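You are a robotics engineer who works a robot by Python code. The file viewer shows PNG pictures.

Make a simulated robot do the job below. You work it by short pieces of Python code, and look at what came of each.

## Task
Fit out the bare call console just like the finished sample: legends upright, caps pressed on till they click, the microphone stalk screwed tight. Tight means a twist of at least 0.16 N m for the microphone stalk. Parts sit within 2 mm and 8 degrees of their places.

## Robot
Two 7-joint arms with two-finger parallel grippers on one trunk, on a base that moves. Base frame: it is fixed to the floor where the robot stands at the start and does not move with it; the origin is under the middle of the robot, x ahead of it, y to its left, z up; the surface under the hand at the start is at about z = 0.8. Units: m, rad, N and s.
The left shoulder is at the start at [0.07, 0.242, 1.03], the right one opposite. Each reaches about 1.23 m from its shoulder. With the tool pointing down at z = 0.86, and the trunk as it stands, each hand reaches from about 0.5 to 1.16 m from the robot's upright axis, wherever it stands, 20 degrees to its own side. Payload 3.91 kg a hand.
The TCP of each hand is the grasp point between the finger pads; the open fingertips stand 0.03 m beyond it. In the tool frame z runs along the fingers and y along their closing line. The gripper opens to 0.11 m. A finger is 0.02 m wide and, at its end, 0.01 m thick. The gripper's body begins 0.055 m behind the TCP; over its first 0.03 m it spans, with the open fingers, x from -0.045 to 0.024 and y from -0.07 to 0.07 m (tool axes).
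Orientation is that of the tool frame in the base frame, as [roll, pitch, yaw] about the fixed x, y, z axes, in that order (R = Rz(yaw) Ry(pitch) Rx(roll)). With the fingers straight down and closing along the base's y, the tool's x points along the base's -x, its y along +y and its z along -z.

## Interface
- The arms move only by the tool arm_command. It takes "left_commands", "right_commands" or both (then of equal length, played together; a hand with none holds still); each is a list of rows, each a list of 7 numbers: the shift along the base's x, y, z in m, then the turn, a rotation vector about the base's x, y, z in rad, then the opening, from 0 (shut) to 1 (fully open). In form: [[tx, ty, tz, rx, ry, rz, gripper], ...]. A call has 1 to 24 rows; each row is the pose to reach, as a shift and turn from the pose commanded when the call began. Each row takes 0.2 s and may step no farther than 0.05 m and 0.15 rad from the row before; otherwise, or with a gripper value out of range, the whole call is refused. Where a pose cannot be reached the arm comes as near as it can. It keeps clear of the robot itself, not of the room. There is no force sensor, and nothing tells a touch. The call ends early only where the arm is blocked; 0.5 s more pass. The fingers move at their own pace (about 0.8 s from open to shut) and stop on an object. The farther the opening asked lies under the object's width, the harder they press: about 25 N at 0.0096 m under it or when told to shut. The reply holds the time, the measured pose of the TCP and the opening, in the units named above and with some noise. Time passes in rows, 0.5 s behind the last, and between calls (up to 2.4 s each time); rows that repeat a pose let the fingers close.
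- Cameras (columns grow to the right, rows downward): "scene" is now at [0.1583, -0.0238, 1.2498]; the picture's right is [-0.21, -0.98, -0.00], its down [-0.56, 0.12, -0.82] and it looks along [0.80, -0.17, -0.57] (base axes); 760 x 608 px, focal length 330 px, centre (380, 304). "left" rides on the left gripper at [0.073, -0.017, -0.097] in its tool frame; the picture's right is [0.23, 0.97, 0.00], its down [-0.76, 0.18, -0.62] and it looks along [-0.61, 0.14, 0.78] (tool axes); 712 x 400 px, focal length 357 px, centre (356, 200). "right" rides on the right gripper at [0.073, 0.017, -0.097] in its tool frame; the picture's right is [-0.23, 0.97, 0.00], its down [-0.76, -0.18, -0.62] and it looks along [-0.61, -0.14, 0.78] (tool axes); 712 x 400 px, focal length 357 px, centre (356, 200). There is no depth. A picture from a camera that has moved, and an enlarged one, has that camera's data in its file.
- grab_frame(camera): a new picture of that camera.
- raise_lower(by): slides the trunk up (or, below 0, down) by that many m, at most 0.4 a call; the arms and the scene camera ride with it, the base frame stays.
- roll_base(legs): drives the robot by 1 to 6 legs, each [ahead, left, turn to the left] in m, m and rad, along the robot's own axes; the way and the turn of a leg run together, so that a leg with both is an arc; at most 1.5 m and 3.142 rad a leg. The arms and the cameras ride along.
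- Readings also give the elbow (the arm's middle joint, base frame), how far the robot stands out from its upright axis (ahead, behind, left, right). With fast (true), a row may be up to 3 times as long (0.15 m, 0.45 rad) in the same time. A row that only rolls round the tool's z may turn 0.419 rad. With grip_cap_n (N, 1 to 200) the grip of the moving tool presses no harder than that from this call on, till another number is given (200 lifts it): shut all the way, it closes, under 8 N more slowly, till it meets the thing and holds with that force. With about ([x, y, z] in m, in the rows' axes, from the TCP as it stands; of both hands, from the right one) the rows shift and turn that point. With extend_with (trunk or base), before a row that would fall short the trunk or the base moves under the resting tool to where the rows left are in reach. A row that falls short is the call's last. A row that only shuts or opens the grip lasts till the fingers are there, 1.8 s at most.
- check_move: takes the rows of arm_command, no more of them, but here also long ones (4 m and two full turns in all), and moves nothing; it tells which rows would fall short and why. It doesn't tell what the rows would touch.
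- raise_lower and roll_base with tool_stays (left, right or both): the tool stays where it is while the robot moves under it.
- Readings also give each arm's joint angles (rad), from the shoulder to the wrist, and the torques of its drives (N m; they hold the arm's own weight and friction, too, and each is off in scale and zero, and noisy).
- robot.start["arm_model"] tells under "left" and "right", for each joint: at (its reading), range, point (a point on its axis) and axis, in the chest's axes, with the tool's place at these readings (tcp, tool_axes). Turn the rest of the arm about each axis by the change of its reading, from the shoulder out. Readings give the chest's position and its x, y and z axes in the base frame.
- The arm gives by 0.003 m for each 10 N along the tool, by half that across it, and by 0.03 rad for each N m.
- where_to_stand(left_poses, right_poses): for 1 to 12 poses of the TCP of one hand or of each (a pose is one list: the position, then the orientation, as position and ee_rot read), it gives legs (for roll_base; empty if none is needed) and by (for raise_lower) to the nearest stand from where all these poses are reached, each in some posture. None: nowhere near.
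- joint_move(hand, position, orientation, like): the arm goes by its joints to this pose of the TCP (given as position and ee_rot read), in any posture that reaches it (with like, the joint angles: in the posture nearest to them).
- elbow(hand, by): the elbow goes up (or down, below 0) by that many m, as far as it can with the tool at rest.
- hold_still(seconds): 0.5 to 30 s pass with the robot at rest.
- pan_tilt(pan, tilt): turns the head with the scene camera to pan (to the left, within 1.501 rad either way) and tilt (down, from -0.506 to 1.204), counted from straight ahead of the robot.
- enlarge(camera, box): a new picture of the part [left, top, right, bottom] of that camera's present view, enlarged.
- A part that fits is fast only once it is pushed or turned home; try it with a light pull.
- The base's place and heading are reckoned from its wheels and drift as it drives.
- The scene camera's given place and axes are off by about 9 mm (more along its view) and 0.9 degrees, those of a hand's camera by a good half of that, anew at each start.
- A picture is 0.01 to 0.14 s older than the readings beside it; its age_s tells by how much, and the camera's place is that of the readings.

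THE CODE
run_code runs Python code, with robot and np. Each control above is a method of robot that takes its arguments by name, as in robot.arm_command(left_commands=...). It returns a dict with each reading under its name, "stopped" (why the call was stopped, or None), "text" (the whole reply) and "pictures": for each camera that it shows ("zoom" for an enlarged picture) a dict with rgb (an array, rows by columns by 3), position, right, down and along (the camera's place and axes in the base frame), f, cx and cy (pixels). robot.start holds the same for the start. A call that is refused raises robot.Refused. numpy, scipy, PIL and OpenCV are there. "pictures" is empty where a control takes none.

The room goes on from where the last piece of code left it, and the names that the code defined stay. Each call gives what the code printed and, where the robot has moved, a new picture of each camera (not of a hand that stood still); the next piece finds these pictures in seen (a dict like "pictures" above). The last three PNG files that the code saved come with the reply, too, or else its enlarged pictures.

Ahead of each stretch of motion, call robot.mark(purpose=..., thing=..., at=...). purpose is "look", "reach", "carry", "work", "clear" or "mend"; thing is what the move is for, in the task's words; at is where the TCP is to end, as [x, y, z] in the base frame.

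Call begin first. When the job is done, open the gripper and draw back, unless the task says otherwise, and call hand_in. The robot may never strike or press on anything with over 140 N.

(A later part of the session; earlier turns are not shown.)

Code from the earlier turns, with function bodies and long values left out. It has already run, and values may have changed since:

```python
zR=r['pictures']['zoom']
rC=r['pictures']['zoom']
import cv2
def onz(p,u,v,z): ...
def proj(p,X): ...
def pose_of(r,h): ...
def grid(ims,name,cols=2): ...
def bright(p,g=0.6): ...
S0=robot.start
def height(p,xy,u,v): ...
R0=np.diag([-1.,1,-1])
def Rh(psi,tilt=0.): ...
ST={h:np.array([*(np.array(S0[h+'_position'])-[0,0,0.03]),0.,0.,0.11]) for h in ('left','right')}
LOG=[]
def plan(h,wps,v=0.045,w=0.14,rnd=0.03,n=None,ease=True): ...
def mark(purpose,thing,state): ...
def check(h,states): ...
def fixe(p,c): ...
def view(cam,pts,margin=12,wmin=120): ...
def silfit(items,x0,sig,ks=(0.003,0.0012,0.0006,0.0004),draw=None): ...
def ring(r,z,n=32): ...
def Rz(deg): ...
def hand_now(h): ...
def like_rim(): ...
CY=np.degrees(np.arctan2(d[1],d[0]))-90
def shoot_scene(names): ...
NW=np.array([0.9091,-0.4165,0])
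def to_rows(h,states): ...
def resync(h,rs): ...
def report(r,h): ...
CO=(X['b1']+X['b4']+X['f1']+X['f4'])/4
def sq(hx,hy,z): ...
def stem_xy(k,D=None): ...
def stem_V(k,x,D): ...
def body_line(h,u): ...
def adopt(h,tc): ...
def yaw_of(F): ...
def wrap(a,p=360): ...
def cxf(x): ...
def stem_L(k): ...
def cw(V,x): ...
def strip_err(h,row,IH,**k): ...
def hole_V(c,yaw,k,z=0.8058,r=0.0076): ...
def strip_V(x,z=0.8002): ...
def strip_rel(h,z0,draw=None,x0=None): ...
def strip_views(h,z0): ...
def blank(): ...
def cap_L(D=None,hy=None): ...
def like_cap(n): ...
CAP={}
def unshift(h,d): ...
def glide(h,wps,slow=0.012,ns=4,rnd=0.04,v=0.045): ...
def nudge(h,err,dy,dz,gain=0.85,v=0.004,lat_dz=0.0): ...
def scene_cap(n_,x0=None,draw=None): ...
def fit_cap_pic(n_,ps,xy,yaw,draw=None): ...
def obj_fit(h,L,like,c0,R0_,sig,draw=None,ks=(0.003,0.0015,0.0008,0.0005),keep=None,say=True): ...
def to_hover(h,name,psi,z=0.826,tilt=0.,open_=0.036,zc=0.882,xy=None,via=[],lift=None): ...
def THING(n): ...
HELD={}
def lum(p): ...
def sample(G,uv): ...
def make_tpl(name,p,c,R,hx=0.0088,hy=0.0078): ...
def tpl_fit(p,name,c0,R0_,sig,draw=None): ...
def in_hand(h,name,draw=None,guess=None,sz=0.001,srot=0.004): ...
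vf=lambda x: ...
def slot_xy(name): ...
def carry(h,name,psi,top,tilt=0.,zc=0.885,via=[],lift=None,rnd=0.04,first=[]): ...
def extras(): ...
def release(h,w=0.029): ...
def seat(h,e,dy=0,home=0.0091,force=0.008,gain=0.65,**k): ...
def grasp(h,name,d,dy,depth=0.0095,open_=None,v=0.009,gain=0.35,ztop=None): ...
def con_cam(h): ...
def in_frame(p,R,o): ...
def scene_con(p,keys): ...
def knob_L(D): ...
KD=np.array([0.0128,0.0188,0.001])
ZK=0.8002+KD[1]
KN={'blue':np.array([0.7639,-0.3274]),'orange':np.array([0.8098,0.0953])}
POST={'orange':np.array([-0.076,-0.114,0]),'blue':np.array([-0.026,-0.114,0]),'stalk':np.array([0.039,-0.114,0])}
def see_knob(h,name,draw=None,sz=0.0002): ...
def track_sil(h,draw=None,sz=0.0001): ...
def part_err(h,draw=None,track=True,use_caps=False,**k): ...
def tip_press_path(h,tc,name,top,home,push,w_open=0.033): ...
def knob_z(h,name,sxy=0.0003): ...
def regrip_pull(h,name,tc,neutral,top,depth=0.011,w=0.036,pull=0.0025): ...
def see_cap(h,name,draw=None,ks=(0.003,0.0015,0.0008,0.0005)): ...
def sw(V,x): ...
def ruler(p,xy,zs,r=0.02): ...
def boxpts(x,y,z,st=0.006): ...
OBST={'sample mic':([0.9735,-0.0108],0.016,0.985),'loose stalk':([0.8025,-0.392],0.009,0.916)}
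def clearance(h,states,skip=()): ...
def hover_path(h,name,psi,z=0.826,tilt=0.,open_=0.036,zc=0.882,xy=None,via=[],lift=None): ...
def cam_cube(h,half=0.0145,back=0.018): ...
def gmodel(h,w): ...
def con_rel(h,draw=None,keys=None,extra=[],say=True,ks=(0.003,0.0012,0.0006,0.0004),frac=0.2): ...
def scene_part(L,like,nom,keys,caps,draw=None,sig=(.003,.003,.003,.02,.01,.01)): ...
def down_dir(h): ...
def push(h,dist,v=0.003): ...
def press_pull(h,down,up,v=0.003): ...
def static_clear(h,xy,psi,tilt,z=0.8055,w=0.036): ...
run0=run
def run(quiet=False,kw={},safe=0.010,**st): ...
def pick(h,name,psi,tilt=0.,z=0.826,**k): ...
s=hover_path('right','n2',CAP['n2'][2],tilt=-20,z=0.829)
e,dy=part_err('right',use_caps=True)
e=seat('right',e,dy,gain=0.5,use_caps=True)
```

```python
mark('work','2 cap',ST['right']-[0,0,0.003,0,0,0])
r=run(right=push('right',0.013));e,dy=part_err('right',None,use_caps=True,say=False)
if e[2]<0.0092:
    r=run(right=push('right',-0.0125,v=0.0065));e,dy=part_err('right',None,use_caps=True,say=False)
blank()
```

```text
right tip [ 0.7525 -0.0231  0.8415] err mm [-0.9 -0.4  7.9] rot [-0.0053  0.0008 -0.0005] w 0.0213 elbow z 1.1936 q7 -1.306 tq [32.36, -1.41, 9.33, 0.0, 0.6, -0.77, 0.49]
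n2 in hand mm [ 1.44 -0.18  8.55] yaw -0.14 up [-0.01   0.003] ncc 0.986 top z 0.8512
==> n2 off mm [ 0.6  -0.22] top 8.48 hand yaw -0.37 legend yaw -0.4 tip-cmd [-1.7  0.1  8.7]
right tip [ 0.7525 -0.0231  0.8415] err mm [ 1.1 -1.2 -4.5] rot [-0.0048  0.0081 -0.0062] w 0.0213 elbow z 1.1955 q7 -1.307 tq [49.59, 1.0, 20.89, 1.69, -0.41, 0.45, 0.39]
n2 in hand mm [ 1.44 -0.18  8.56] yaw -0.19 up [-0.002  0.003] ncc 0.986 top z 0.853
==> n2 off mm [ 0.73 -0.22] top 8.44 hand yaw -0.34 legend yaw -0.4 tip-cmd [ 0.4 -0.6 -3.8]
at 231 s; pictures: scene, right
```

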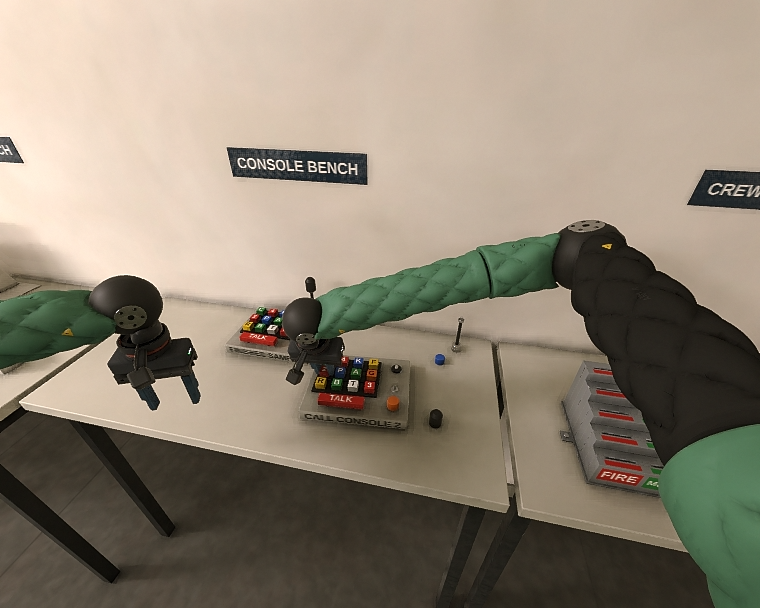

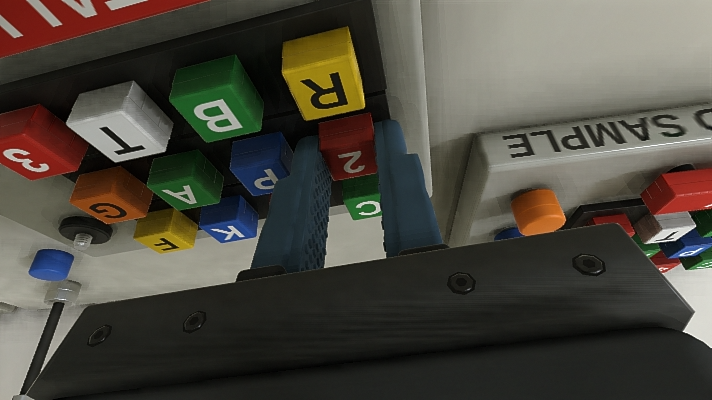

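```python
release('right',0.028)
to_hover('right','blue',-60,z=0.830,open_=0.040,xy=KN['blue'])
dr=[];d,F,q=see_knob('right','blue',dr);assert np.abs(d[:2]).max()<0.004 and q[0]>0.5*q[1]
r=grasp('right','blue',d,0,depth=0.012,ztop=ZK)
d,F,q=see_knob('right','blue',dr);HELD['right']=dict(name='blue',c=F.T@d,R=np.eye(3));assert 0.022<r['right_grip_width']<0.027 and abs(HELD['right']['c'][1])<0.0006
r=carry('right','blue',-60,0.0218);e,dy=part_err('right',dr,use_caps=True);grid(dr[:3],'a.png')
```

```text
right tip [ 0.7617 -0.3288  0.8299] err mm [-2.2 -1.4 -0.1] rot [-0.0032  0.0035  0.0006] w 0.0405 elbow z 1.1801 q7 -1.243 tq [38.57, 2.35, 17.79, 1.78, 0.56, 0.39, 0.43]
  fit d [ 0.21 -0.47  1.22] rot deg [-0.  0. -0.] [(132, 161)]
blue top minus tip mm [  2.33   1.42 -11.16] in hand axes [ -0.05   2.76 -11.15] ST err [-2.1 -1.9  1.4]
right tip [ 0.7629 -0.3282  0.8053] err mm [-1.8 -1.3 -1.5] rot [-0.0014  0.0045  0.0006] w 0.0244 elbow z 1.1646 q7 -1.246 tq [39.46, 3.22, 17.99, 2.46, 0.64, 0.45, 0.42]
  fit d [-0.05  0.98 -0.42] rot deg [-0. -0.  0.] [(92, 172)]
blue top minus tip mm [-0.26  0.46 12.31] in hand axes [-0.53 -0.03 12.31] ST err [-0.6  0.  -0.6]
right tip [ 0.6692 -0.1756  0.8514] err mm [-1.  -0.1 -0.4] rot [-0.0042  0.0052  0.0006] w 0.0244 elbow z 1.1827 q7 -0.874 tq [38.25, 1.4, 17.32, 2.82, 0.46, 0.28, 0.34]
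blue in hand mm [-0.9   0.15 12.88] (97, 174)
console fit mm [-0.67 -2.02  0.9   3.96 -0.14  0.06 10.91] {'K': (136, 190), 'G': (143, 174), 'F': (149, 176)} tip in console mm [ -27.63 -113.9     9.18]
==> blue off mm [-2.16  0.84] top 22.05 hand yaw -41.31 legend yaw -41.3 tip-cmd [-2.2  1.1 -0.3]
at 241 s; pictures: scene, right, a.png
```

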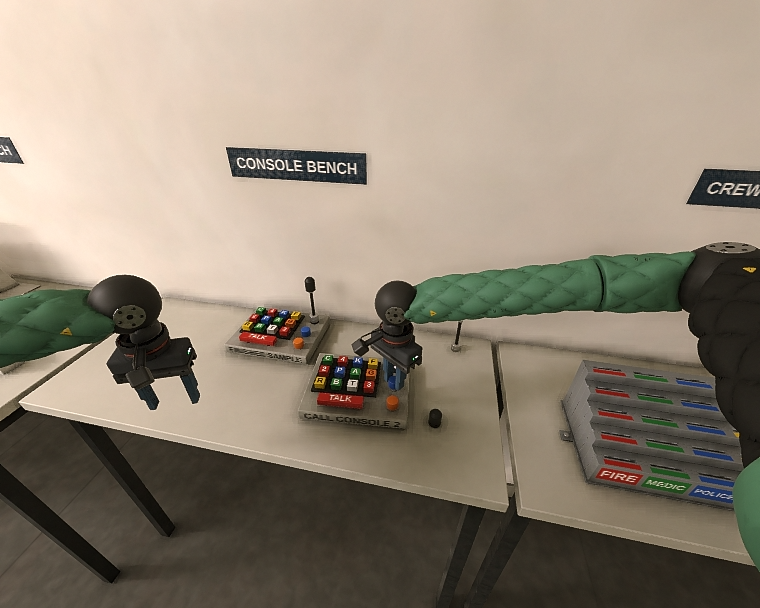

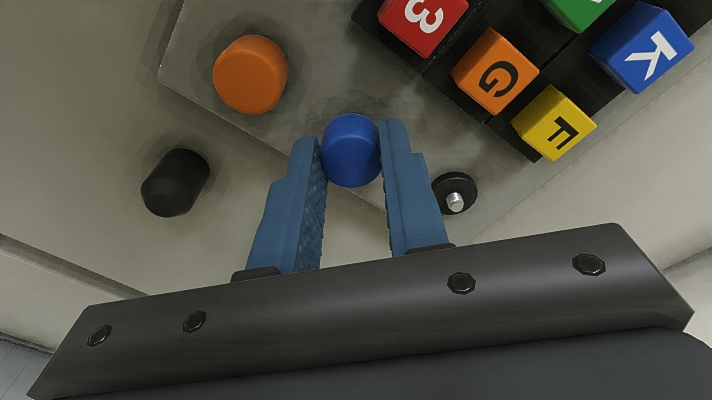

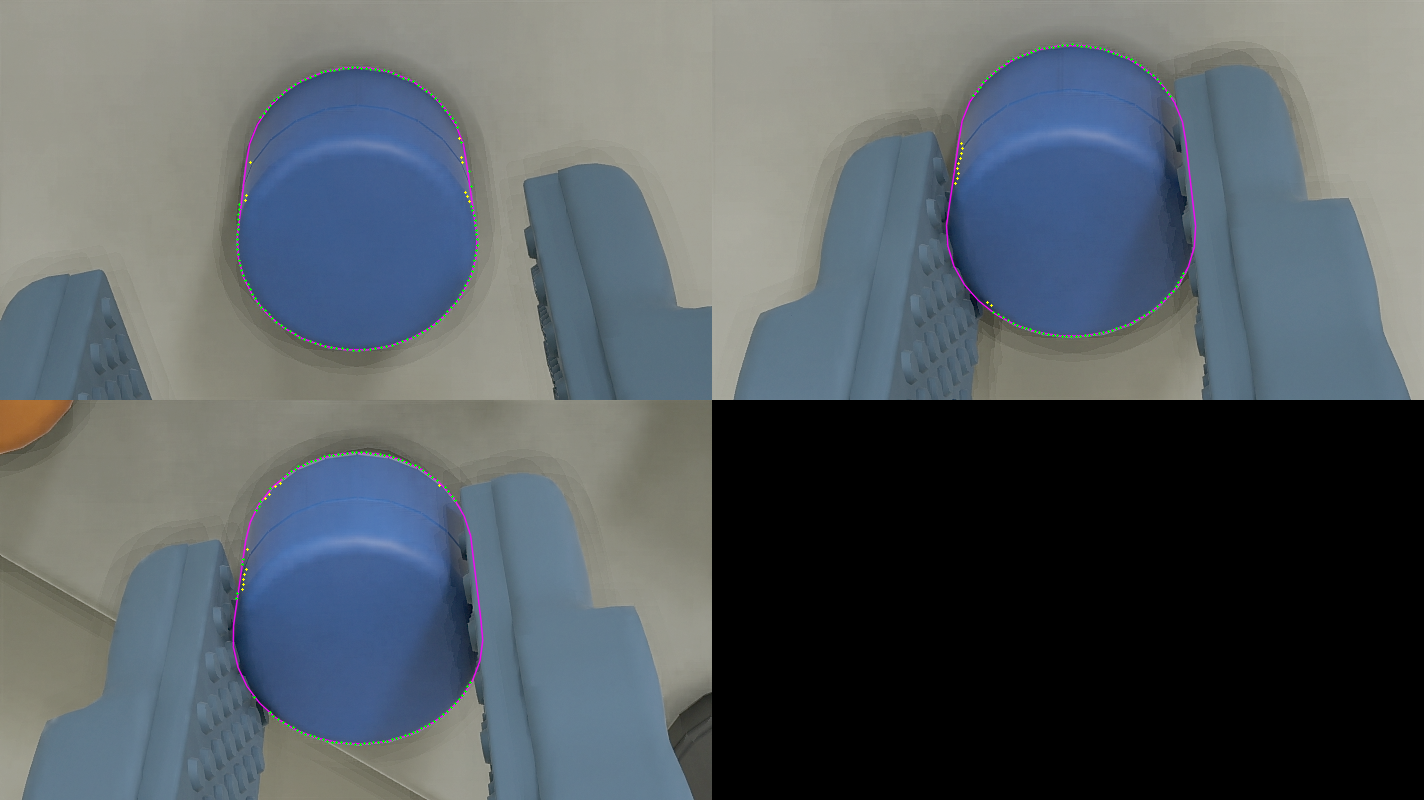

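```python
def con_cam(h,**k):
    tc,Fc=con_rel(h,say=False,extra=extras(),**k);t,F=hand_now(h);R=F@Fc.T;return R,t-R@tc
def knob_z(h,name,sxy=0.0003,z=0.0093,sz=.002):
    Rc,oc=con_cam(h);c,R,q=obj_fit(h,knob_L(KD),like_cap(name),oc+Rc@(POST[name]+[0,0,z]),Rc,[sxy/20,sxy/20,sz,1e-4,1e-4,1e-4],None,ks=(0.002,0.0012,0.0008,0.0005),say=False)
    e=Rc.T@(c-oc)-POST[name];print(name,'on post mm',np.round(e*1e3,2),q);return e
knob_z('right','orange',sxy=0.05,sz=1e-6)
def overlay(h,Vs,Rc,oc,g=0.8):
    p=view(h,np.vstack(Vs)@Rc.T+oc,10);im=bright(p,g).copy()
    for V in Vs: cv2.polylines(im,[np.round((proj(p,V@Rc.T+oc)-0.5)*8).astype(np.int32)],True,(255,0,255),1,cv2.LINE_AA,3)
    return im,p
Rc,oc=con_cam('right');im,pstud=overlay('right',[ring(0.003,0.0013)+POST['stalk'],ring(0.0125,-0.012)+POST['stalk']],Rc,oc);grid([im],'a.png',1)
```

```text
orange on post mm [-0.47  0.12  9.3 ] (102, 177)
at 241 s; pictures: a.png
```

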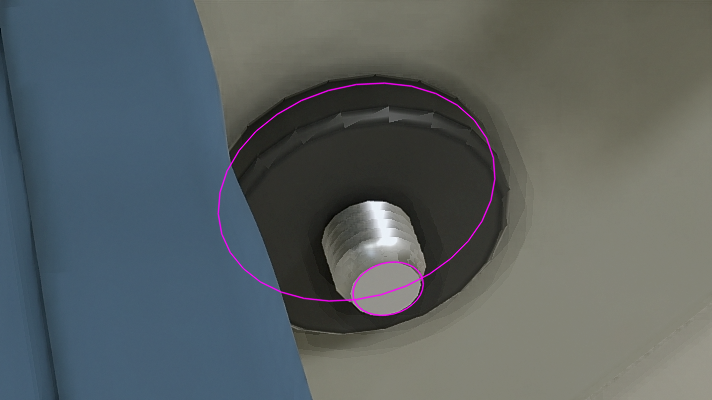

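```python
e[0]+=0.0002;a=ST['right'];mark('work','blue knob',[*a[:2],a[2]-0.012,a[3],0,0])
r=run(right=nudge('right',e,0,0.0098-e[2],gain=0.75,v=0.003));dr=[];e,dy=part_err('right',dr,use_caps=True)
ps=view('scene',CO+Rz(CY)@slot_xy('blue'));grid([dr[0],bright(ps)[100:500]],'a.png')
```

```text
right tip [ 0.6696 -0.1774  0.8406] err mm [-1.9 -0.8  1. ] rot [0.0008 0.0046 0.0006] w 0.0244 elbow z 1.1797 q7 -0.88 tq [36.74, 2.89, 15.92, 2.23, 0.33, 0.72, 0.39]
blue in hand mm [-0.88  0.13 12.79] (89, 172)
console fit mm [-1.36  0.7   0.76  4.95  0.08  0.04 10.88] {'K': (127, 200), 'G': (147, 180), 'n3': (83, 178), 'F': (159, 182)} tip in console mm [ -25.75 -114.84   -2.34]
==> blue off mm [-0.27 -0.18] top 10.46 hand yaw -41.31 legend yaw -41.3 tip-cmd [-1.9  0.6  0.4]
at 243 s; pictures: scene, right, a.png
```

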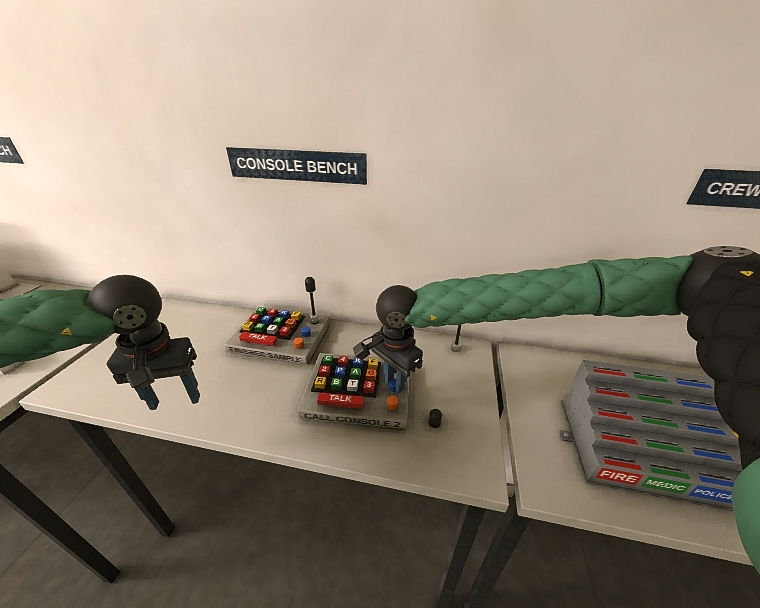

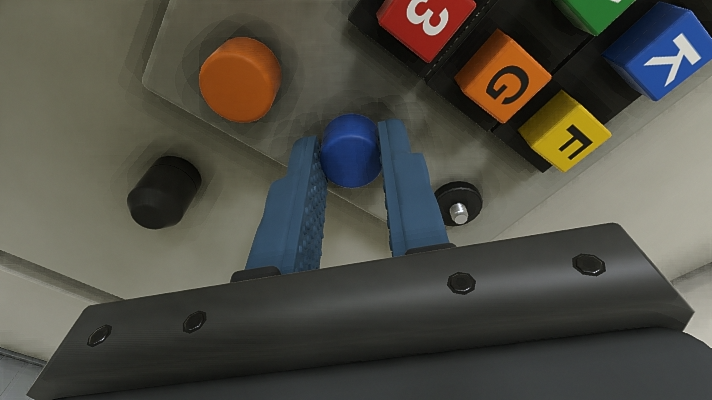

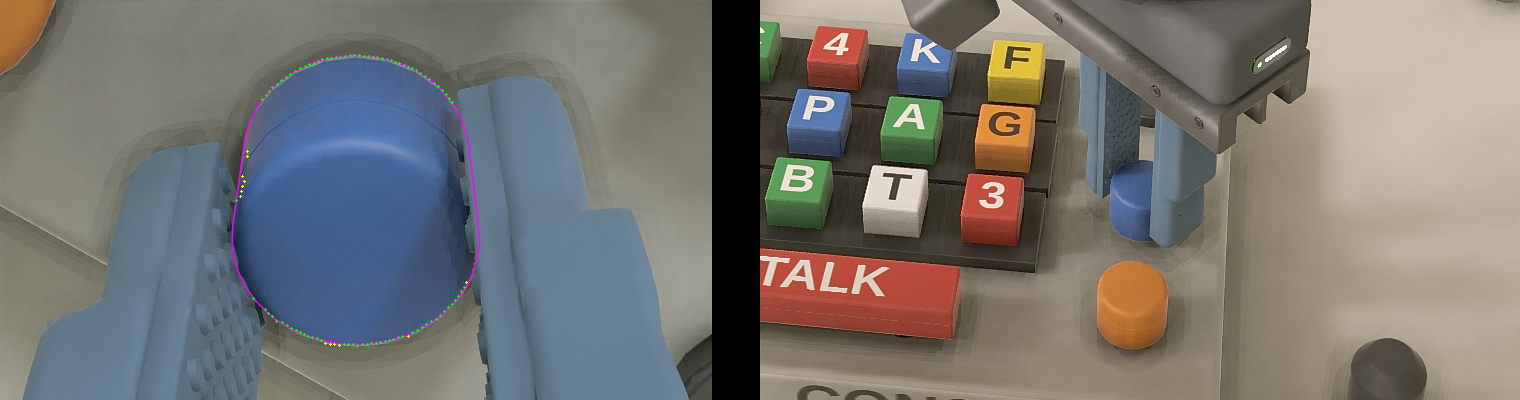

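```python
h='right'
def tipc(h,say=False):
    tc,Fc=con_rel(h,say=say,extra=extras());print('tip in console',np.round(tc*1e3,2),'tip-cmd',np.round((CO+Rz(CY)@tc-ST[h][:3])*1e3,1));return tc
tc=tipc(h)
s=tip_press_path(h,tc,'blue',0.0108,0.0094,0.0125);r=run0(right=s);tc=tipc(h);knob_z(h,'blue')
def regrip_pull(h,name,neutral,top,depth=0.011,w=0.036,pull=0.0025):
    ctr=CO+Rz(CY)@slot_xy(name)-neutral;a=ST[h].copy()
    up=a.copy();up[2]=ctr[2]+top+0.003;mid=(a+up)/2;up[:2]=ctr[:2];op=up.copy();op[5]=w
    dn=op.copy();dn[2]=ctr[2]+top-depth;sh=dn.copy();sh[5]=0
    run0(quiet=True,**{h:np.vstack([mid,up,op,(op+dn)/2,dn,sh])});tipc(h)
    if name in KN: knob_z(h,name)
    pl=sh.copy();pl[2]+=pull;run0(**{h:[pl]});tipc(h)
    if name in KN: knob_z(h,name)
assert tc[2]<0.0106
regrip_pull(h,'blue',np.array([-0.0018,0.0007,-0.0002]),0.0095);blank()
```

```text
tip in console [ -25.75 -114.84   -2.33] tip-cmd [-1.9  0.6  0.4]
right tip [ 0.6697 -0.1764  0.8517] err mm [-1.8 -0.5 12.9] rot [-0.0023  0.004   0.0006] w 0.0001 elbow z 1.1818 q7 -0.885 tq [17.76, -1.98, 3.17, -0.63, -0.12, -1.15, 0.37]
tip in console [ -25.63 -114.69    9.9 ] tip-cmd [-1.8  0.  13.4]
blue on post mm [-0.09 -0.02  8.64] (71, 164)
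tip in console [ -25.65 -114.7    -1.07] tip-cmd [-1.7 -0.1  0.2]
blue on post mm [-0.53  0.26  9.84] (90, 174)
right tip [ 0.67   -0.1769  0.8405] err mm [-1.4 -1.1 -3. ] rot [-0.0075  0.001   0.0026] w 0.0245 elbow z 1.1811 q7 -0.876 tq [41.7, 1.03, 20.13, 3.68, 0.48, -0.05, 0.42]
tip in console [ -25.71 -114.69   -0.97] tip-cmd [-1.7 -0.  -2.2]
blue on post mm [-0.6   0.27  9.94] (92, 174)
at 248 s; pictures: scene
```

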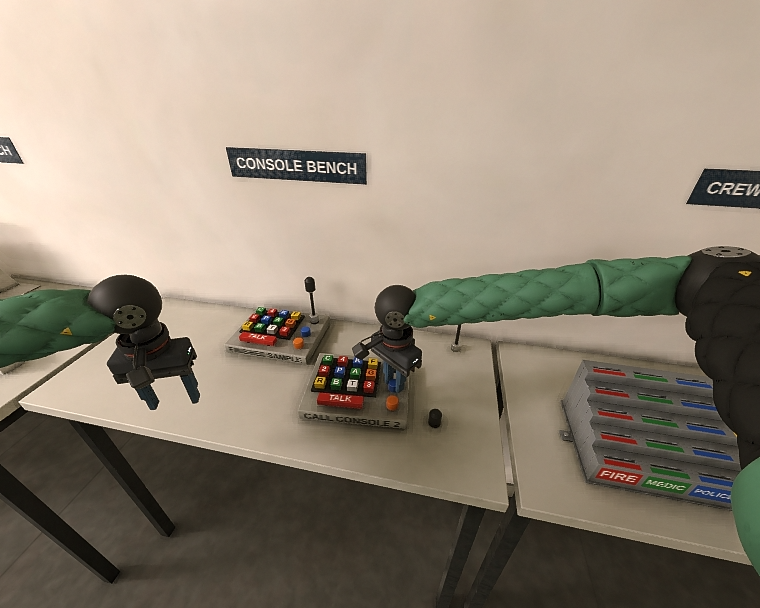

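```python
for L in [S0]+LOG:
    best=None
    for h in('left','right'):
        P,R=pose_of(L,h);W=P-0.195*R[:,2];F=R@R0;G=gmodel(h,L[h+'_grip_width']);t=P+0.03*R[:,2]
        ex={k:(V@F.T+t)[:,0].max() for k,V in G.items() if k!='wrist'};k=max(ex,key=ex.get)
        cand=(max(ex[k],W[0]+0.045),h,W[0],k,ex[k],yaw_of(F))
        if best is None or cand[0]>best[0]: best=cand
    a=L['stands out'][0]-0.0015
    if best[2]+0.035>best[4]-0.02: print(L['t'],best[1],'psi %.0f'%best[5],'ahead-wrist %.4f'%(a-best[2]),best[3],'ahead-model %.4f'%(a-best[4]),'q5,q6',L[best[1]+'_joint angles'][4:6])
```

```text
0.0 right psi 0 ahead-wrist 0.0663 box ahead-model 0.0204 q5,q6 [-1.468, 2.012]
51.9 left psi -19 ahead-wrist 0.0517 box ahead-model 0.0008 q5,q6 [-1.688, 1.443]
52.9 left psi -19 ahead-wrist 0.0520 box ahead-model 0.0011 q5,q6 [-1.693, 1.436]
53.5 left psi -19 ahead-wrist 0.0514 box ahead-model 0.0003 q5,q6 [-1.695, 1.435]
54.2 left psi -19 ahead-wrist 0.0514 box ahead-model 0.0003 q5,q6 [-1.695, 1.435]
54.7 left psi -19 ahead-wrist 0.0511 box ahead-model -0.0005 q5,q6 [-1.696, 1.435]
55.6 left psi -19 ahead-wrist 0.0516 box ahead-model 0.0010 q5,q6 [-1.693, 1.436]
56.4 left psi -19 ahead-wrist 0.0517 box ahead-model 0.0009 q5,q6 [-1.691, 1.44]
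65.5 left psi -19 ahead-wrist 0.0505 box ahead-model -0.0001 q5,q6 [-1.696, 1.438]
66.6 left psi -19 ahead-wrist 0.0501 box ahead-model -0.0005 q5,q6 [-1.703, 1.431]
67.9 left psi -19 ahead-wrist 0.0487 box ahead-model -0.0018 q5,q6 [-1.702, 1.431]
68.9 left psi -19 ahead-wrist 0.0492 box ahead-model -0.0013 q5,q6 [-1.7, 1.435]
80.4 left psi -19 ahead-wrist 0.0521 box ahead-model 0.0015 q5,q6 [-1.689, 1.447]
81.5 left psi -19 ahead-wrist 0.0542 box ahead-model 0.0038 q5,q6 [-1.684, 1.435]
82.9 left psi -19 ahead-wrist 0.0546 box ahead-model 0.0039 q5,q6 [-1.686, 1.435]
83.7 left psi -19 ahead-wrist 0.0543 box ahead-model 0.0036 q5,q6 [-1.684, 1.436]
86.3 left psi -8 ahead-wrist 0.0673 box ahead-model 0.0190 q5,q6 [-1.817, 1.445]
87.9 left psi -8 ahead-wrist 0.0682 box ahead-model 0.0196 q5,q6 [-1.843, 1.431]
90.7 left psi -19 ahead-wrist 0.0519 box ahead-model 0.0010 q5,q6 [-1.686, 1.442]
91.9 left psi -19 ahead-wrist 0.0525 box ahead-model 0.0019 q5,q6 [-1.688, 1.44]
93.2 left psi -19 ahead-wrist 0.0526 box ahead-model 0.0022 q5,q6 [-1.686, 1.442]
94.0 left psi -19 ahead-wrist 0.0521 box ahead-model 0.0013 q5,q6 [-1.689, 1.436]
101.8 left psi -19 ahead-wrist 0.0484 box ahead-model -0.0026 q5,q6 [-1.703, 1.459]
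102.9 left psi -19 ahead-wrist 0.0476 box ahead-model -0.0042 q5,q6 [-1.716, 1.447]
104.3 left psi -19 ahead-wrist 0.0485 box ahead-model -0.0025 q5,q6 [-1.712, 1.449]
105.0 left psi -19 ahead-wrist 0.0480 box ahead-model -0.0030 q5,q6 [-1.712, 1.449]
114.4 left psi -19 ahead-wrist 0.0454 box ahead-model -0.0052 q5,q6 [-1.717, 1.457]
115.4 left psi -19 ahead-wrist 0.0464 box ahead-model -0.0042 q5,q6 [-1.724, 1.45]
116.8 left psi -19 ahead-wrist 0.0462 box ahead-model -0.0044 q5,q6 [-1.726, 1.45]
117.6 left psi -19 ahead-wrist 0.0477 box ahead-model -0.0031 q5,q6 [-1.724, 1.454]
120.5 left psi -21 ahead-wrist 0.0582 box ahead-model 0.0076 q5,q6 [-1.688, 1.405]
122.3 left psi -21 ahead-wrist 0.0580 box ahead-model 0.0075 q5,q6 [-1.707, 1.384]
125.9 left psi -19 ahead-wrist 0.0780 box ahead-model 0.0276 q5,q6 [-1.726, 1.471]
127.2 left psi -19 ahead-wrist 0.0772 box ahead-model 0.0269 q5,q6 [-1.737, 1.463]
128.9 left psi -19 ahead-wrist 0.0789 box ahead-model 0.0279 q5,q6 [-1.742, 1.466]
132.2 left psi -19 ahead-wrist 0.0765 box ahead-model 0.0258 q5,q6 [-1.728, 1.457]
132.8 left psi -19 ahead-wrist 0.0767 box ahead-model 0.0258 q5,q6 [-1.728, 1.459]
135.3 left psi -19 ahead-wrist 0.0770 box ahead-model 0.0266 q5,q6 [-1.737, 1.454]
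135.6 left psi -19 ahead-wrist 0.0770 box ahead-model 0.0266 q5,q6 [-1.737, 1.454]
136.2 left psi -19 ahead-wrist 0.0780 box ahead-model 0.0276 q5,q6 [-1.733, 1.457]
139.2 left psi -0 ahead-wrist 0.0558 box ahead-model 0.0097 q5,q6 [-1.639, 1.489]
141.5 left psi -0 ahead-wrist 0.0551 box ahead-model 0.0092 q5,q6 [-1.639, 1.491]
145.5 left psi -0 ahead-wrist 0.0551 box ahead-model 0.0092 q5,q6 [-1.644, 1.496]
at 248 s; pictures: none, as the robot has not moved
```

```python
RS=0.00475
def rod_V(bot,top,z0=0.021,z1=0.096,r=None):
    "rod between heights z0 and z1 of a stalk whose axis runs from bot (z=0) to top (z=0.1015)"
    r=RS if r is None else r;ax=(np.array(top)-bot)/0.1015
    return np.vstack([ring(r,0,16)+bot+ax*z0,ring(r,0,16)+bot+ax*z1])
def sides(P,N,v): return np.abs(N@v)<0.3
def rod_item(p,vf,x0):
    V=vf(x0);d=proj(p,V[16:].mean(0))-proj(p,V[:16].mean(0));d/=np.linalg.norm(d)
    return (p,vf,like_rim(),False,lambda P,N:np.abs(N@d)<0.3)
SB=np.array([0.8025,-0.392,0.8002]);pst=view('scene',[SB,SB+[0,0,0.115]])
vf=lambda x: rod_V(SB+[x[0],x[1],0],SB+[x[0],x[1],0.1015],r=x[2]);x0=np.array([0,0,RS]);dr=[]
its=[rod_item(p,vf,x0) for p in (pst,fixe(rC,'right'),fixe(zR,'scene'))]
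x,q=silfit(its,x0,[.003,.003,.001],ks=(0.003,0.002,0.001,0.001),draw=dr);print(x*1e3,q);SB[:2]+=x[:2];RS=x[2];print(SB,0.96-NW@SB)
release('right',0.038)
a=ST['right'].copy();ps_=-24.6;tl=-6
gt=SB+[0,0,0.1015]-Rh(ps_,tl)@R0@[0,0,0.02]
hv=[*gt[:2],0.926,ps_,tl,0.034];mark('reach','microphone stalk',[*gt,ps_,tl,0])
s=glide('right',[[*a[:2],0.93,*a[3:]],[*gt[:2],0.958,ps_,tl,0.034],hv],slow=0.008,ns=3)
clearance('right',np.vstack([s,[*gt,ps_,tl,0.034]]),skip=('loose stalk',));clearance('right',s)
r=run0(right=s)
ph1=view('right',[SB,SB+[0,0,0.115]],25);grid([bright(ph1)],'a.png',1)
```

```text
[-0.0302  0.3814  4.3672] [(47, 64), (34, 50), (48, 56)]
[ 0.8025 -0.3916  0.8002] 0.06736554238063752
clearance {'wall': (0.0182, 'wrist'), 'sample mic': (0.268, 'body')}
clearance {'wall': (0.0182, 'wrist'), 'sample mic': (0.268, 'body'), 'loose stalk': (0.0124, 'fingers')}
right tip [ 0.8031 -0.3934  0.9266] err mm [-1.2 -0.9  0.6] rot [-0.0043  0.0039  0.0022] w 0.0343 elbow z 1.2147 q7 -1.965 tq [38.37, -1.04, 18.71, 1.08, 0.35, 0.36, 0.44]
at 253 s; pictures: scene, right, a.png
```

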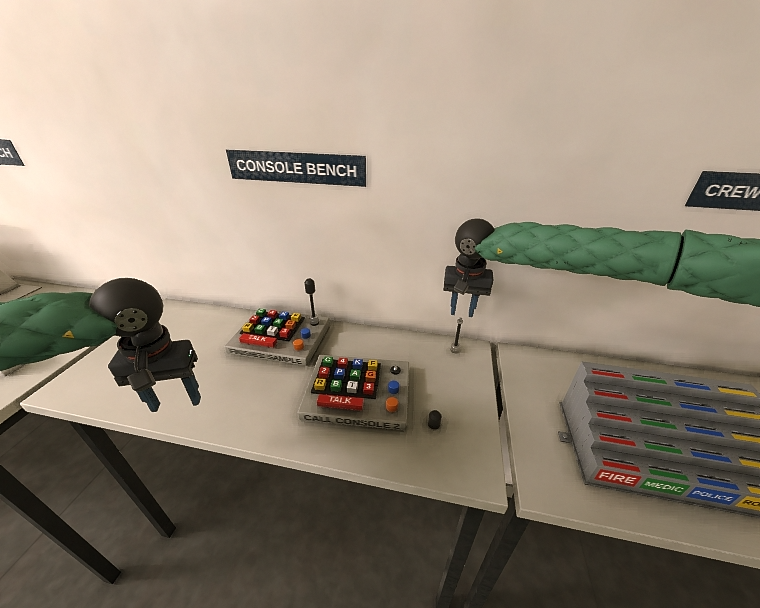

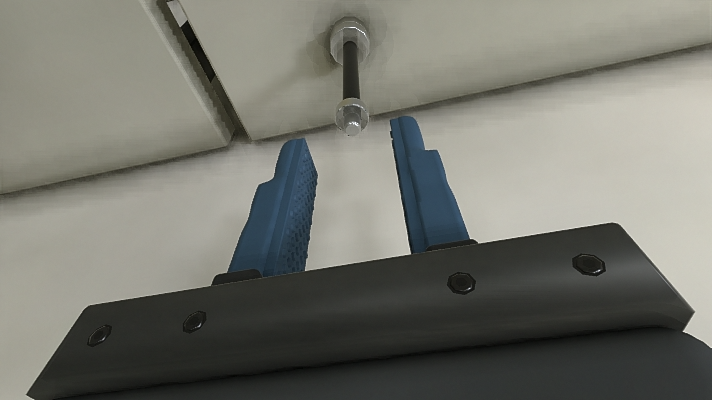

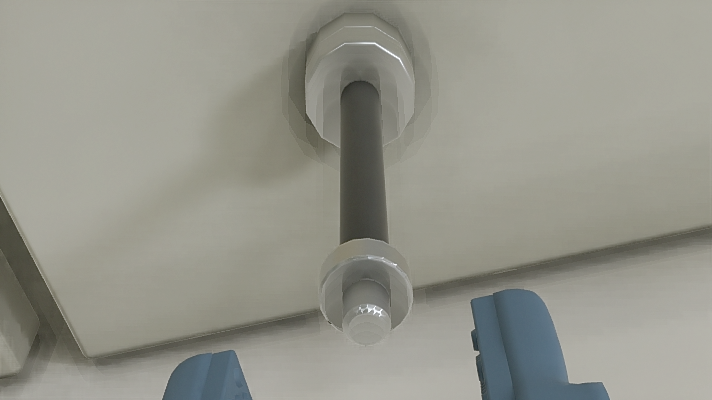

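```python
t,F=hand_now('right');top=onz(ph1,366,329,0.9141);nt=onz(ph1,360,95,0.8182);print('pin top',top,'nut top',nt,'tip',t,'SB',SB)
print('collar top z',height(ph1,top,366,290),'collar d',np.linalg.norm(onz(ph1,319,293,0.9042)-onz(ph1,413,293,0.9042)),'nut d',np.linalg.norm(onz(ph1,306,97,0.8182)-onz(ph1,415,95,0.8182)))
STK=[(0.0128,0),(0.0128,0.018),(0.008,0.099),(0.008,0.104),(0.004,0.113),(0.003,0.114)]
def draw_stalk(p,bot,top,g=0.7):
    im=bright(p,g).copy();ax=(np.array(top)-bot)/0.1015
    for r_,z in STK: cv2.polylines(im,[np.round((proj(p,ring(r_,0)+bot+ax*z)-0.5)*8).astype(np.int32)],True,(255,0,255),1,cv2.LINE_AA,3)
    return im
b=np.array([*top[:2],0.8002]);pst=view('scene',[SB,SB+[0,0,0.115]])
grid([draw_stalk(ph1,b,b+[0,0,0.1015]),draw_stalk(pst,SB,SB+[0,0,0.1015])[100:500]],'a.png')
print('offset in hand axes',Rz(-24.6).T@(top-t))
```

```text
pin top [ 0.8036 -0.391   0.9141] nut top [ 0.8025 -0.3902  0.8182] tip [ 0.8037 -0.3915  0.9278] SB [ 0.8025 -0.3916  0.8002]
collar top z 0.90197275946616 collar d 0.016045485745999104 nut d 0.025372506619427946
offset in hand axes [-0.0004  0.0004 -0.0137]
at 253 s; pictures: a.png
```

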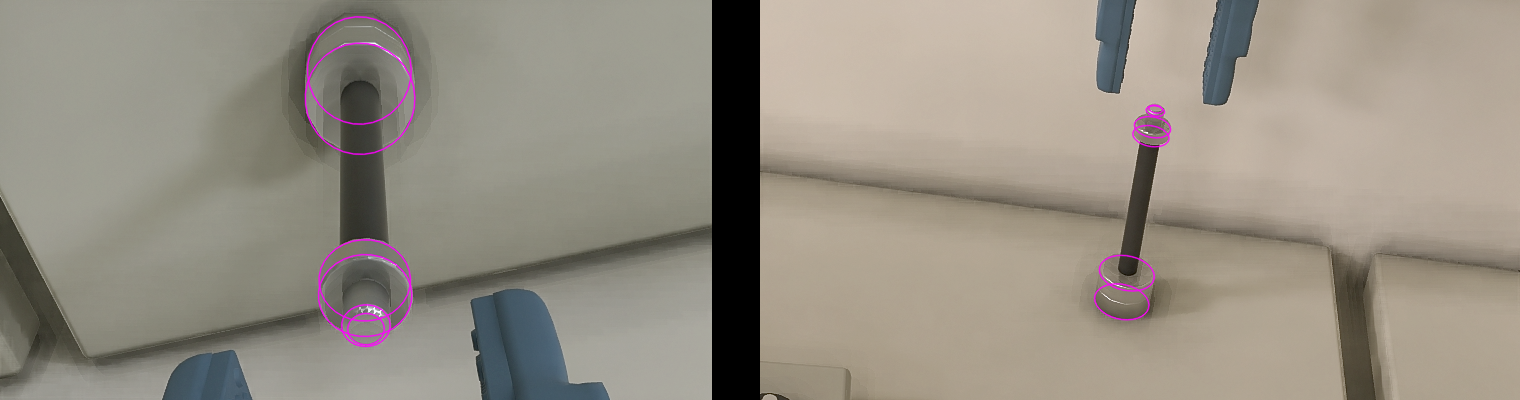

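```python
g=np.array([*gt,ps_,tl,0.030]);g[:2]+=(Rz(ps_)@[0.0005,0.0003,0])[:2]
s=plan('right',[g],v=0.012);c=s[-1].copy();c[5]=0
r=run0(right=np.vstack([s,c]))
ph2=view('right',[SB,SB+[0,0,0.115]],15);pst=view('scene',[SB,SB+[0,0,0.115]])
grid([draw_stalk(ph2,SB,SB+[0,0,0.1015]),draw_stalk(pst,SB,SB+[0,0,0.1015])[100:500]],'a.png')
```

```text
right tip [ 0.8046 -0.3918  0.8818] err mm [-0.4  0.6 -0.1] rot [-0.0025  0.003   0.0024] w 0.015 elbow z 1.2001 q7 -1.958 tq [37.57, 1.23, 18.22, 1.33, 0.45, 0.27, 0.39]
at 255 s; pictures: scene, right, a.png
```

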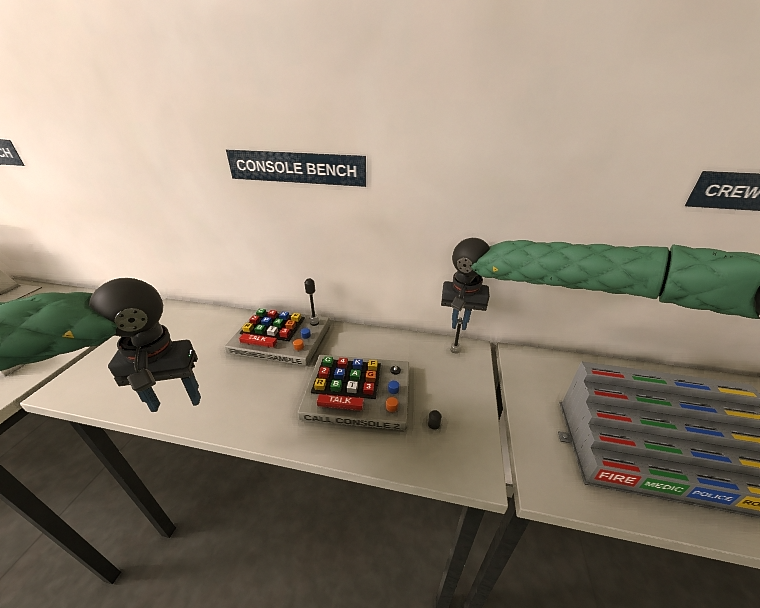

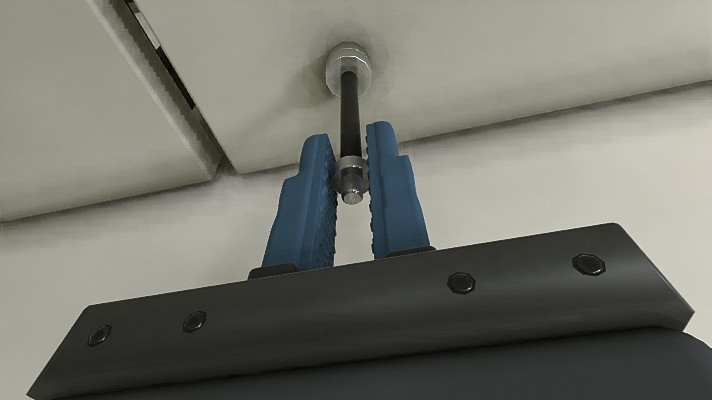

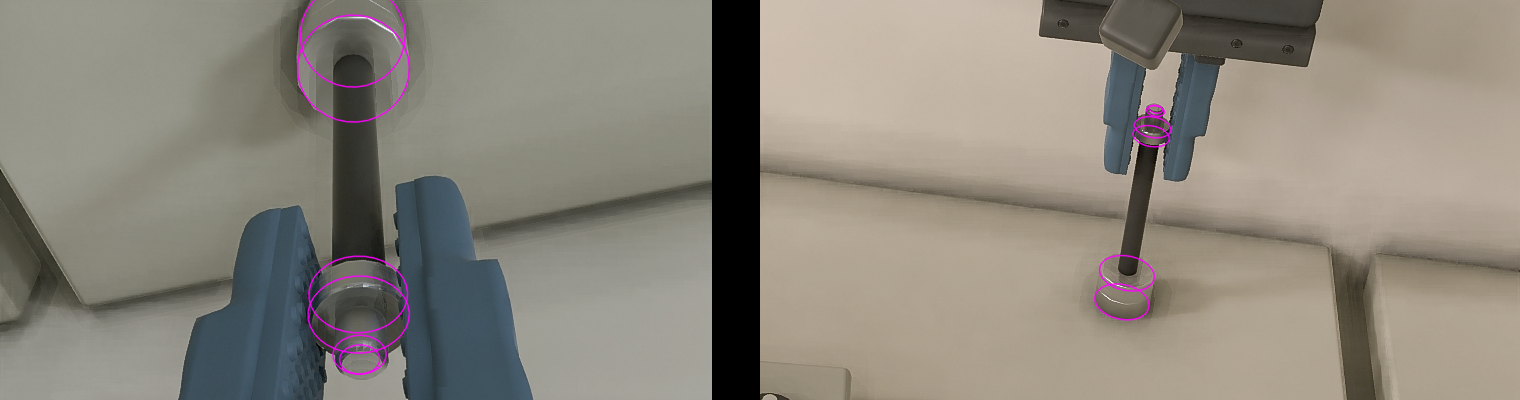

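```python
t,F=hand_now('right');pt=onz(ph2,361,363,0.9141);nt=onz(ph2,353,66,0.8182);print('pin',F.T@(pt-t)*1e3,'nut top',F.T@(nt-t)*1e3,pt-nt)
col=F.T@(np.array([*pt[:2],0.9017])-t);bot=F.T@(np.array([*nt[:2],0.8002])-t);print('collar',col*1e3,'bottom',bot*1e3)
HELD['right']=dict(name='stalk',c=bot,R=F.T.copy());del OBST['loose stalk']
a=ST['right'].copy();psi=55.;Ft=Rh(psi,-6)@R0
tip=CO+Rz(CY)@(POST['stalk']+[0,0,0.0055])-Ft@bot-np.array([-0.001,0,0])
mark('carry','microphone stalk',[*(tip-[0,0,0.011]),psi,-6,0])
s=glide('right',[[*(a[:2]-0.01*NW[:2]),0.965,*a[3:]],[*tip[:2],0.965,psi,-6,0],[*tip,psi,-6,0]],rnd=0.04,v=0.035)
s[0,:2]=a[:2]
print(len(s));clearance('right',s);check('right',s)
r=run(right=s)
Rc,oc=con_cam('right');t,F=hand_now('right');B=t+F@bot;C_=t+F@col;print('bottom',Rc.T@(B-oc)*1e3,'collar',Rc.T@(C_-oc)*1e3)
ph3=view('right',[B-F@[0.02,0,0],C_+[0,0,0.013]],15);pst=view('scene',[B,C_])
grid([draw_stalk(ph3,B,C_),draw_stalk(pst,B,C_)],'a.png')
```

```text
pin [ 2.7459 -0.4005 30.4505] nut top [ -8.9485   0.1126 -64.753 ] [ 0.0017 -0.001   0.0959]
collar [ 1.4879 -0.3534 18.1146] bottom [-10.7746   0.1809 -82.66  ]
18
clearance {'wall': (0.0177, 'wrist'), 'sample mic': (0.2473, 'box')}
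right hand would fall short: row 14, 15, 16, 17 (row 14: joint 7 at its end (1 is at the shoulder); short by 0.011 m and 0.017 rad; another posture of the arm reaches the last pose; with extend_with the robot looks for a place from which the rows are in reach)
right tip [ 0.7326 -0.1944  0.9557] err mm [-0.8  0.2 24.5] rot [-0.0034  0.0017 -0.0184] w 0.0149 elbow z 1.2298 q7 -2.997 tq [39.91, -0.57, 18.4, 1.11, 0.37, 0.29, 0.4]
bottom [  38.6737 -113.5831   28.276 ] collar [  39.7232 -112.2161  129.7807]
at 258 s; pictures: scene, right, a.png
```

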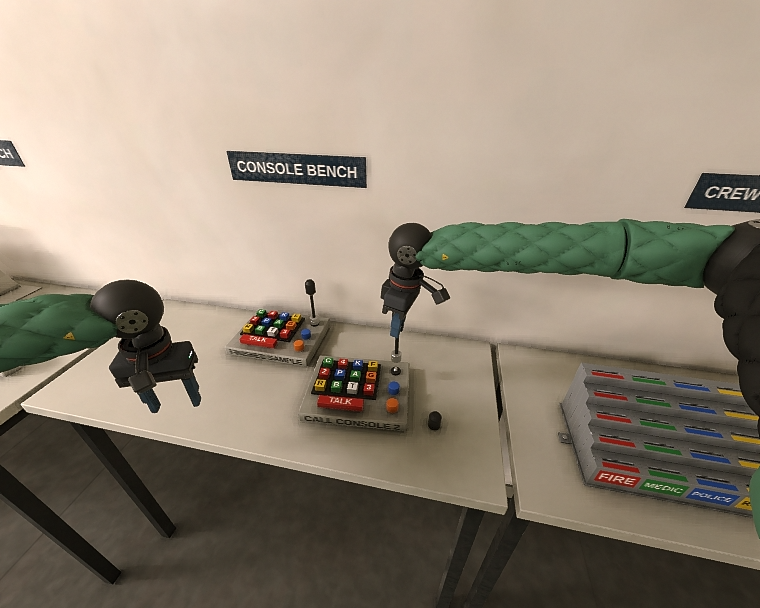

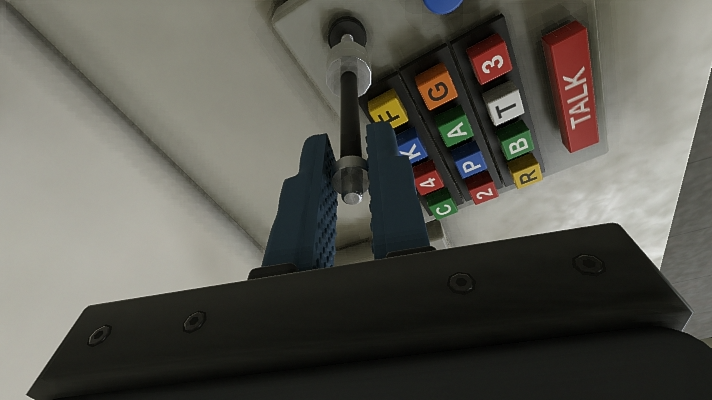

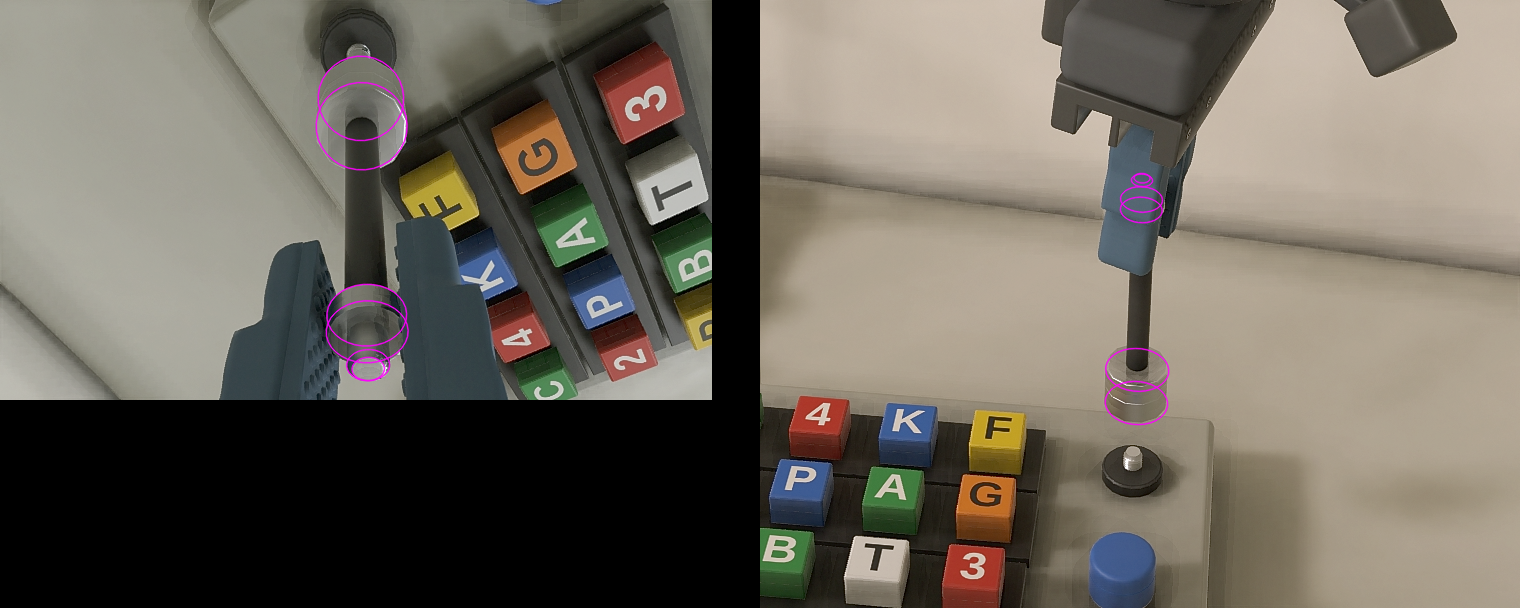

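```python
print(r['text']);print(s[11:16]);print(Rc.T@(t-oc)*1e3, CO+Rz(CY)@(Rc.T@(t-oc)), yaw_of(F), yaw_of(Rc.T@F)+CY)
print(robot.check_move(right_commands=[[0,0,0,0,0,0,0]])['text'])
for dz in(-0.005,-0.012,-0.016,-0.02,0.005): print(dz,robot.check_move(right_commands=[[0,0,0,0,0,dz,0]])['text'][:150])
```

```text
t: 258.1
left_position: [0.641, 0.2524, 0.9579]
left_ee_rot: [-3.141, 0.001, 3.139]
left_grip_width: 0.0594
left_joint angles: [1.546, 1.025, -1.658, 2.147, -1.649, 1.484, -2.019]
left_joint torques: [34.42, 2.26, 20.02, 0.61, -0.12, 0.21, 0.13]
left_elbow: [0.3831, 0.6855, 1.2001]
right_position: [0.7308, -0.1968, 0.9855]
right_ee_rot: [-3.141, 0.101, -2.2]
right_grip_width: 0.0149
right_joint angles: [1.641, 0.878, -1.714, 1.965, -1.588, 1.367, -2.997]
right_joint torques: [39.91, -0.57, 18.4, 1.11, 0.37, 0.29, 0.4]
right_elbow: [0.4438, -0.6348, 1.2298]
right hand out of reach, approached as far as the arm can: row 14 (row 14: joint 7 at its end (1 is at the shoulder); short by 0.011 m and 0.017 rad)
right joints allow a turn about the tool's z of: [5.934, 0.0]
trunk travel left (down, up): [-0.652, 0.288]
robot x, y, heading: [-0.0015, 0.0005, 0.002]
stands out: [0.787, 0.27, 0.767, 0.72]
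chest position: [0.0116, -0.0002, 1.2097]
chest axes: [[1.0, 0.0, -0.0093], [0.0, 1.0, -0.0002], [0.0093, 0.0002, 1.0]]
head pan, tilt: [-0.211, 0.595]
[[ 0.7386 -0.2108  0.9637 48.3281 -6.      0.    ]
 [ 0.7338 -0.1959  0.9578 54.4391 -6.      0.    ]
 [ 0.7334 -0.1946  0.9432 55.     -6.      0.    ]
 [ 0.7334 -0.1946  0.9385 55.     -6.      0.    ]
 [ 0.7334 -0.1946  0.9349 55.     -6.      0.    ]]
[  39.5002 -111.7052  111.6102] [ 0.7323 -0.1941  0.9539] 53.9780073193076 53.828051739381905
every row is in reach
-0.005 every row is in reach
-0.012 every row is in reach
-0.016 every row is in reach
-0.02 every row is in reach
0.005 every row is in reach
at 258 s; pictures: scene
```

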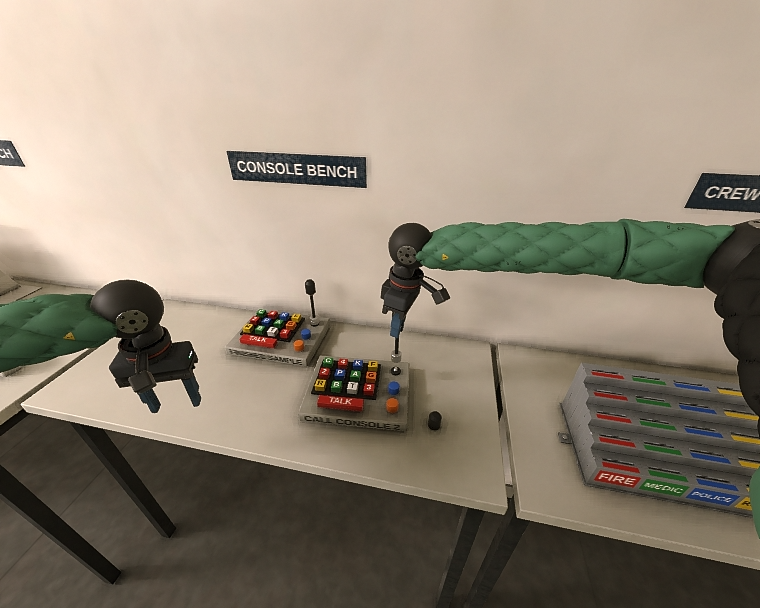

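```python
for dz in(0.02,0.05,0.1,0.14): print(dz,robot.check_move(right_commands=[[0,0,0,0,0,dz,0]])['text'][:170])
print(robot.check_move(right_commands=[[0,0,-0.011,0,0,0.017,0]])['text'][:170])
print(robot.check_move(right_commands=[[0,0,0,0,0,0,0]]).keys())
```

```text
0.02 every row is in reach
0.05 every row is in reach
0.1 right hand would fall short: row 1 (row 1: joint 7 at its end (1 is at the shoulder); short by 0.0 m and 0.105 rad; another posture of the arm reaches the last pose; with
0.14 right hand would fall short: row 1 (row 1: joint 7 at its end (1 is at the shoulder); short by 0.0 m and 0.14 rad; another posture of the arm reaches the last pose; with 
right hand would fall short: row 1 (row 1: joint 7 at its end (1 is at the shoulder); short by 0.008 m and 0.017 rad; another posture of the arm reaches the last pose; wi
dict_keys(['stopped', 'text', 'every row is in reach', 'pictures'])
at 258 s; pictures: scene
```

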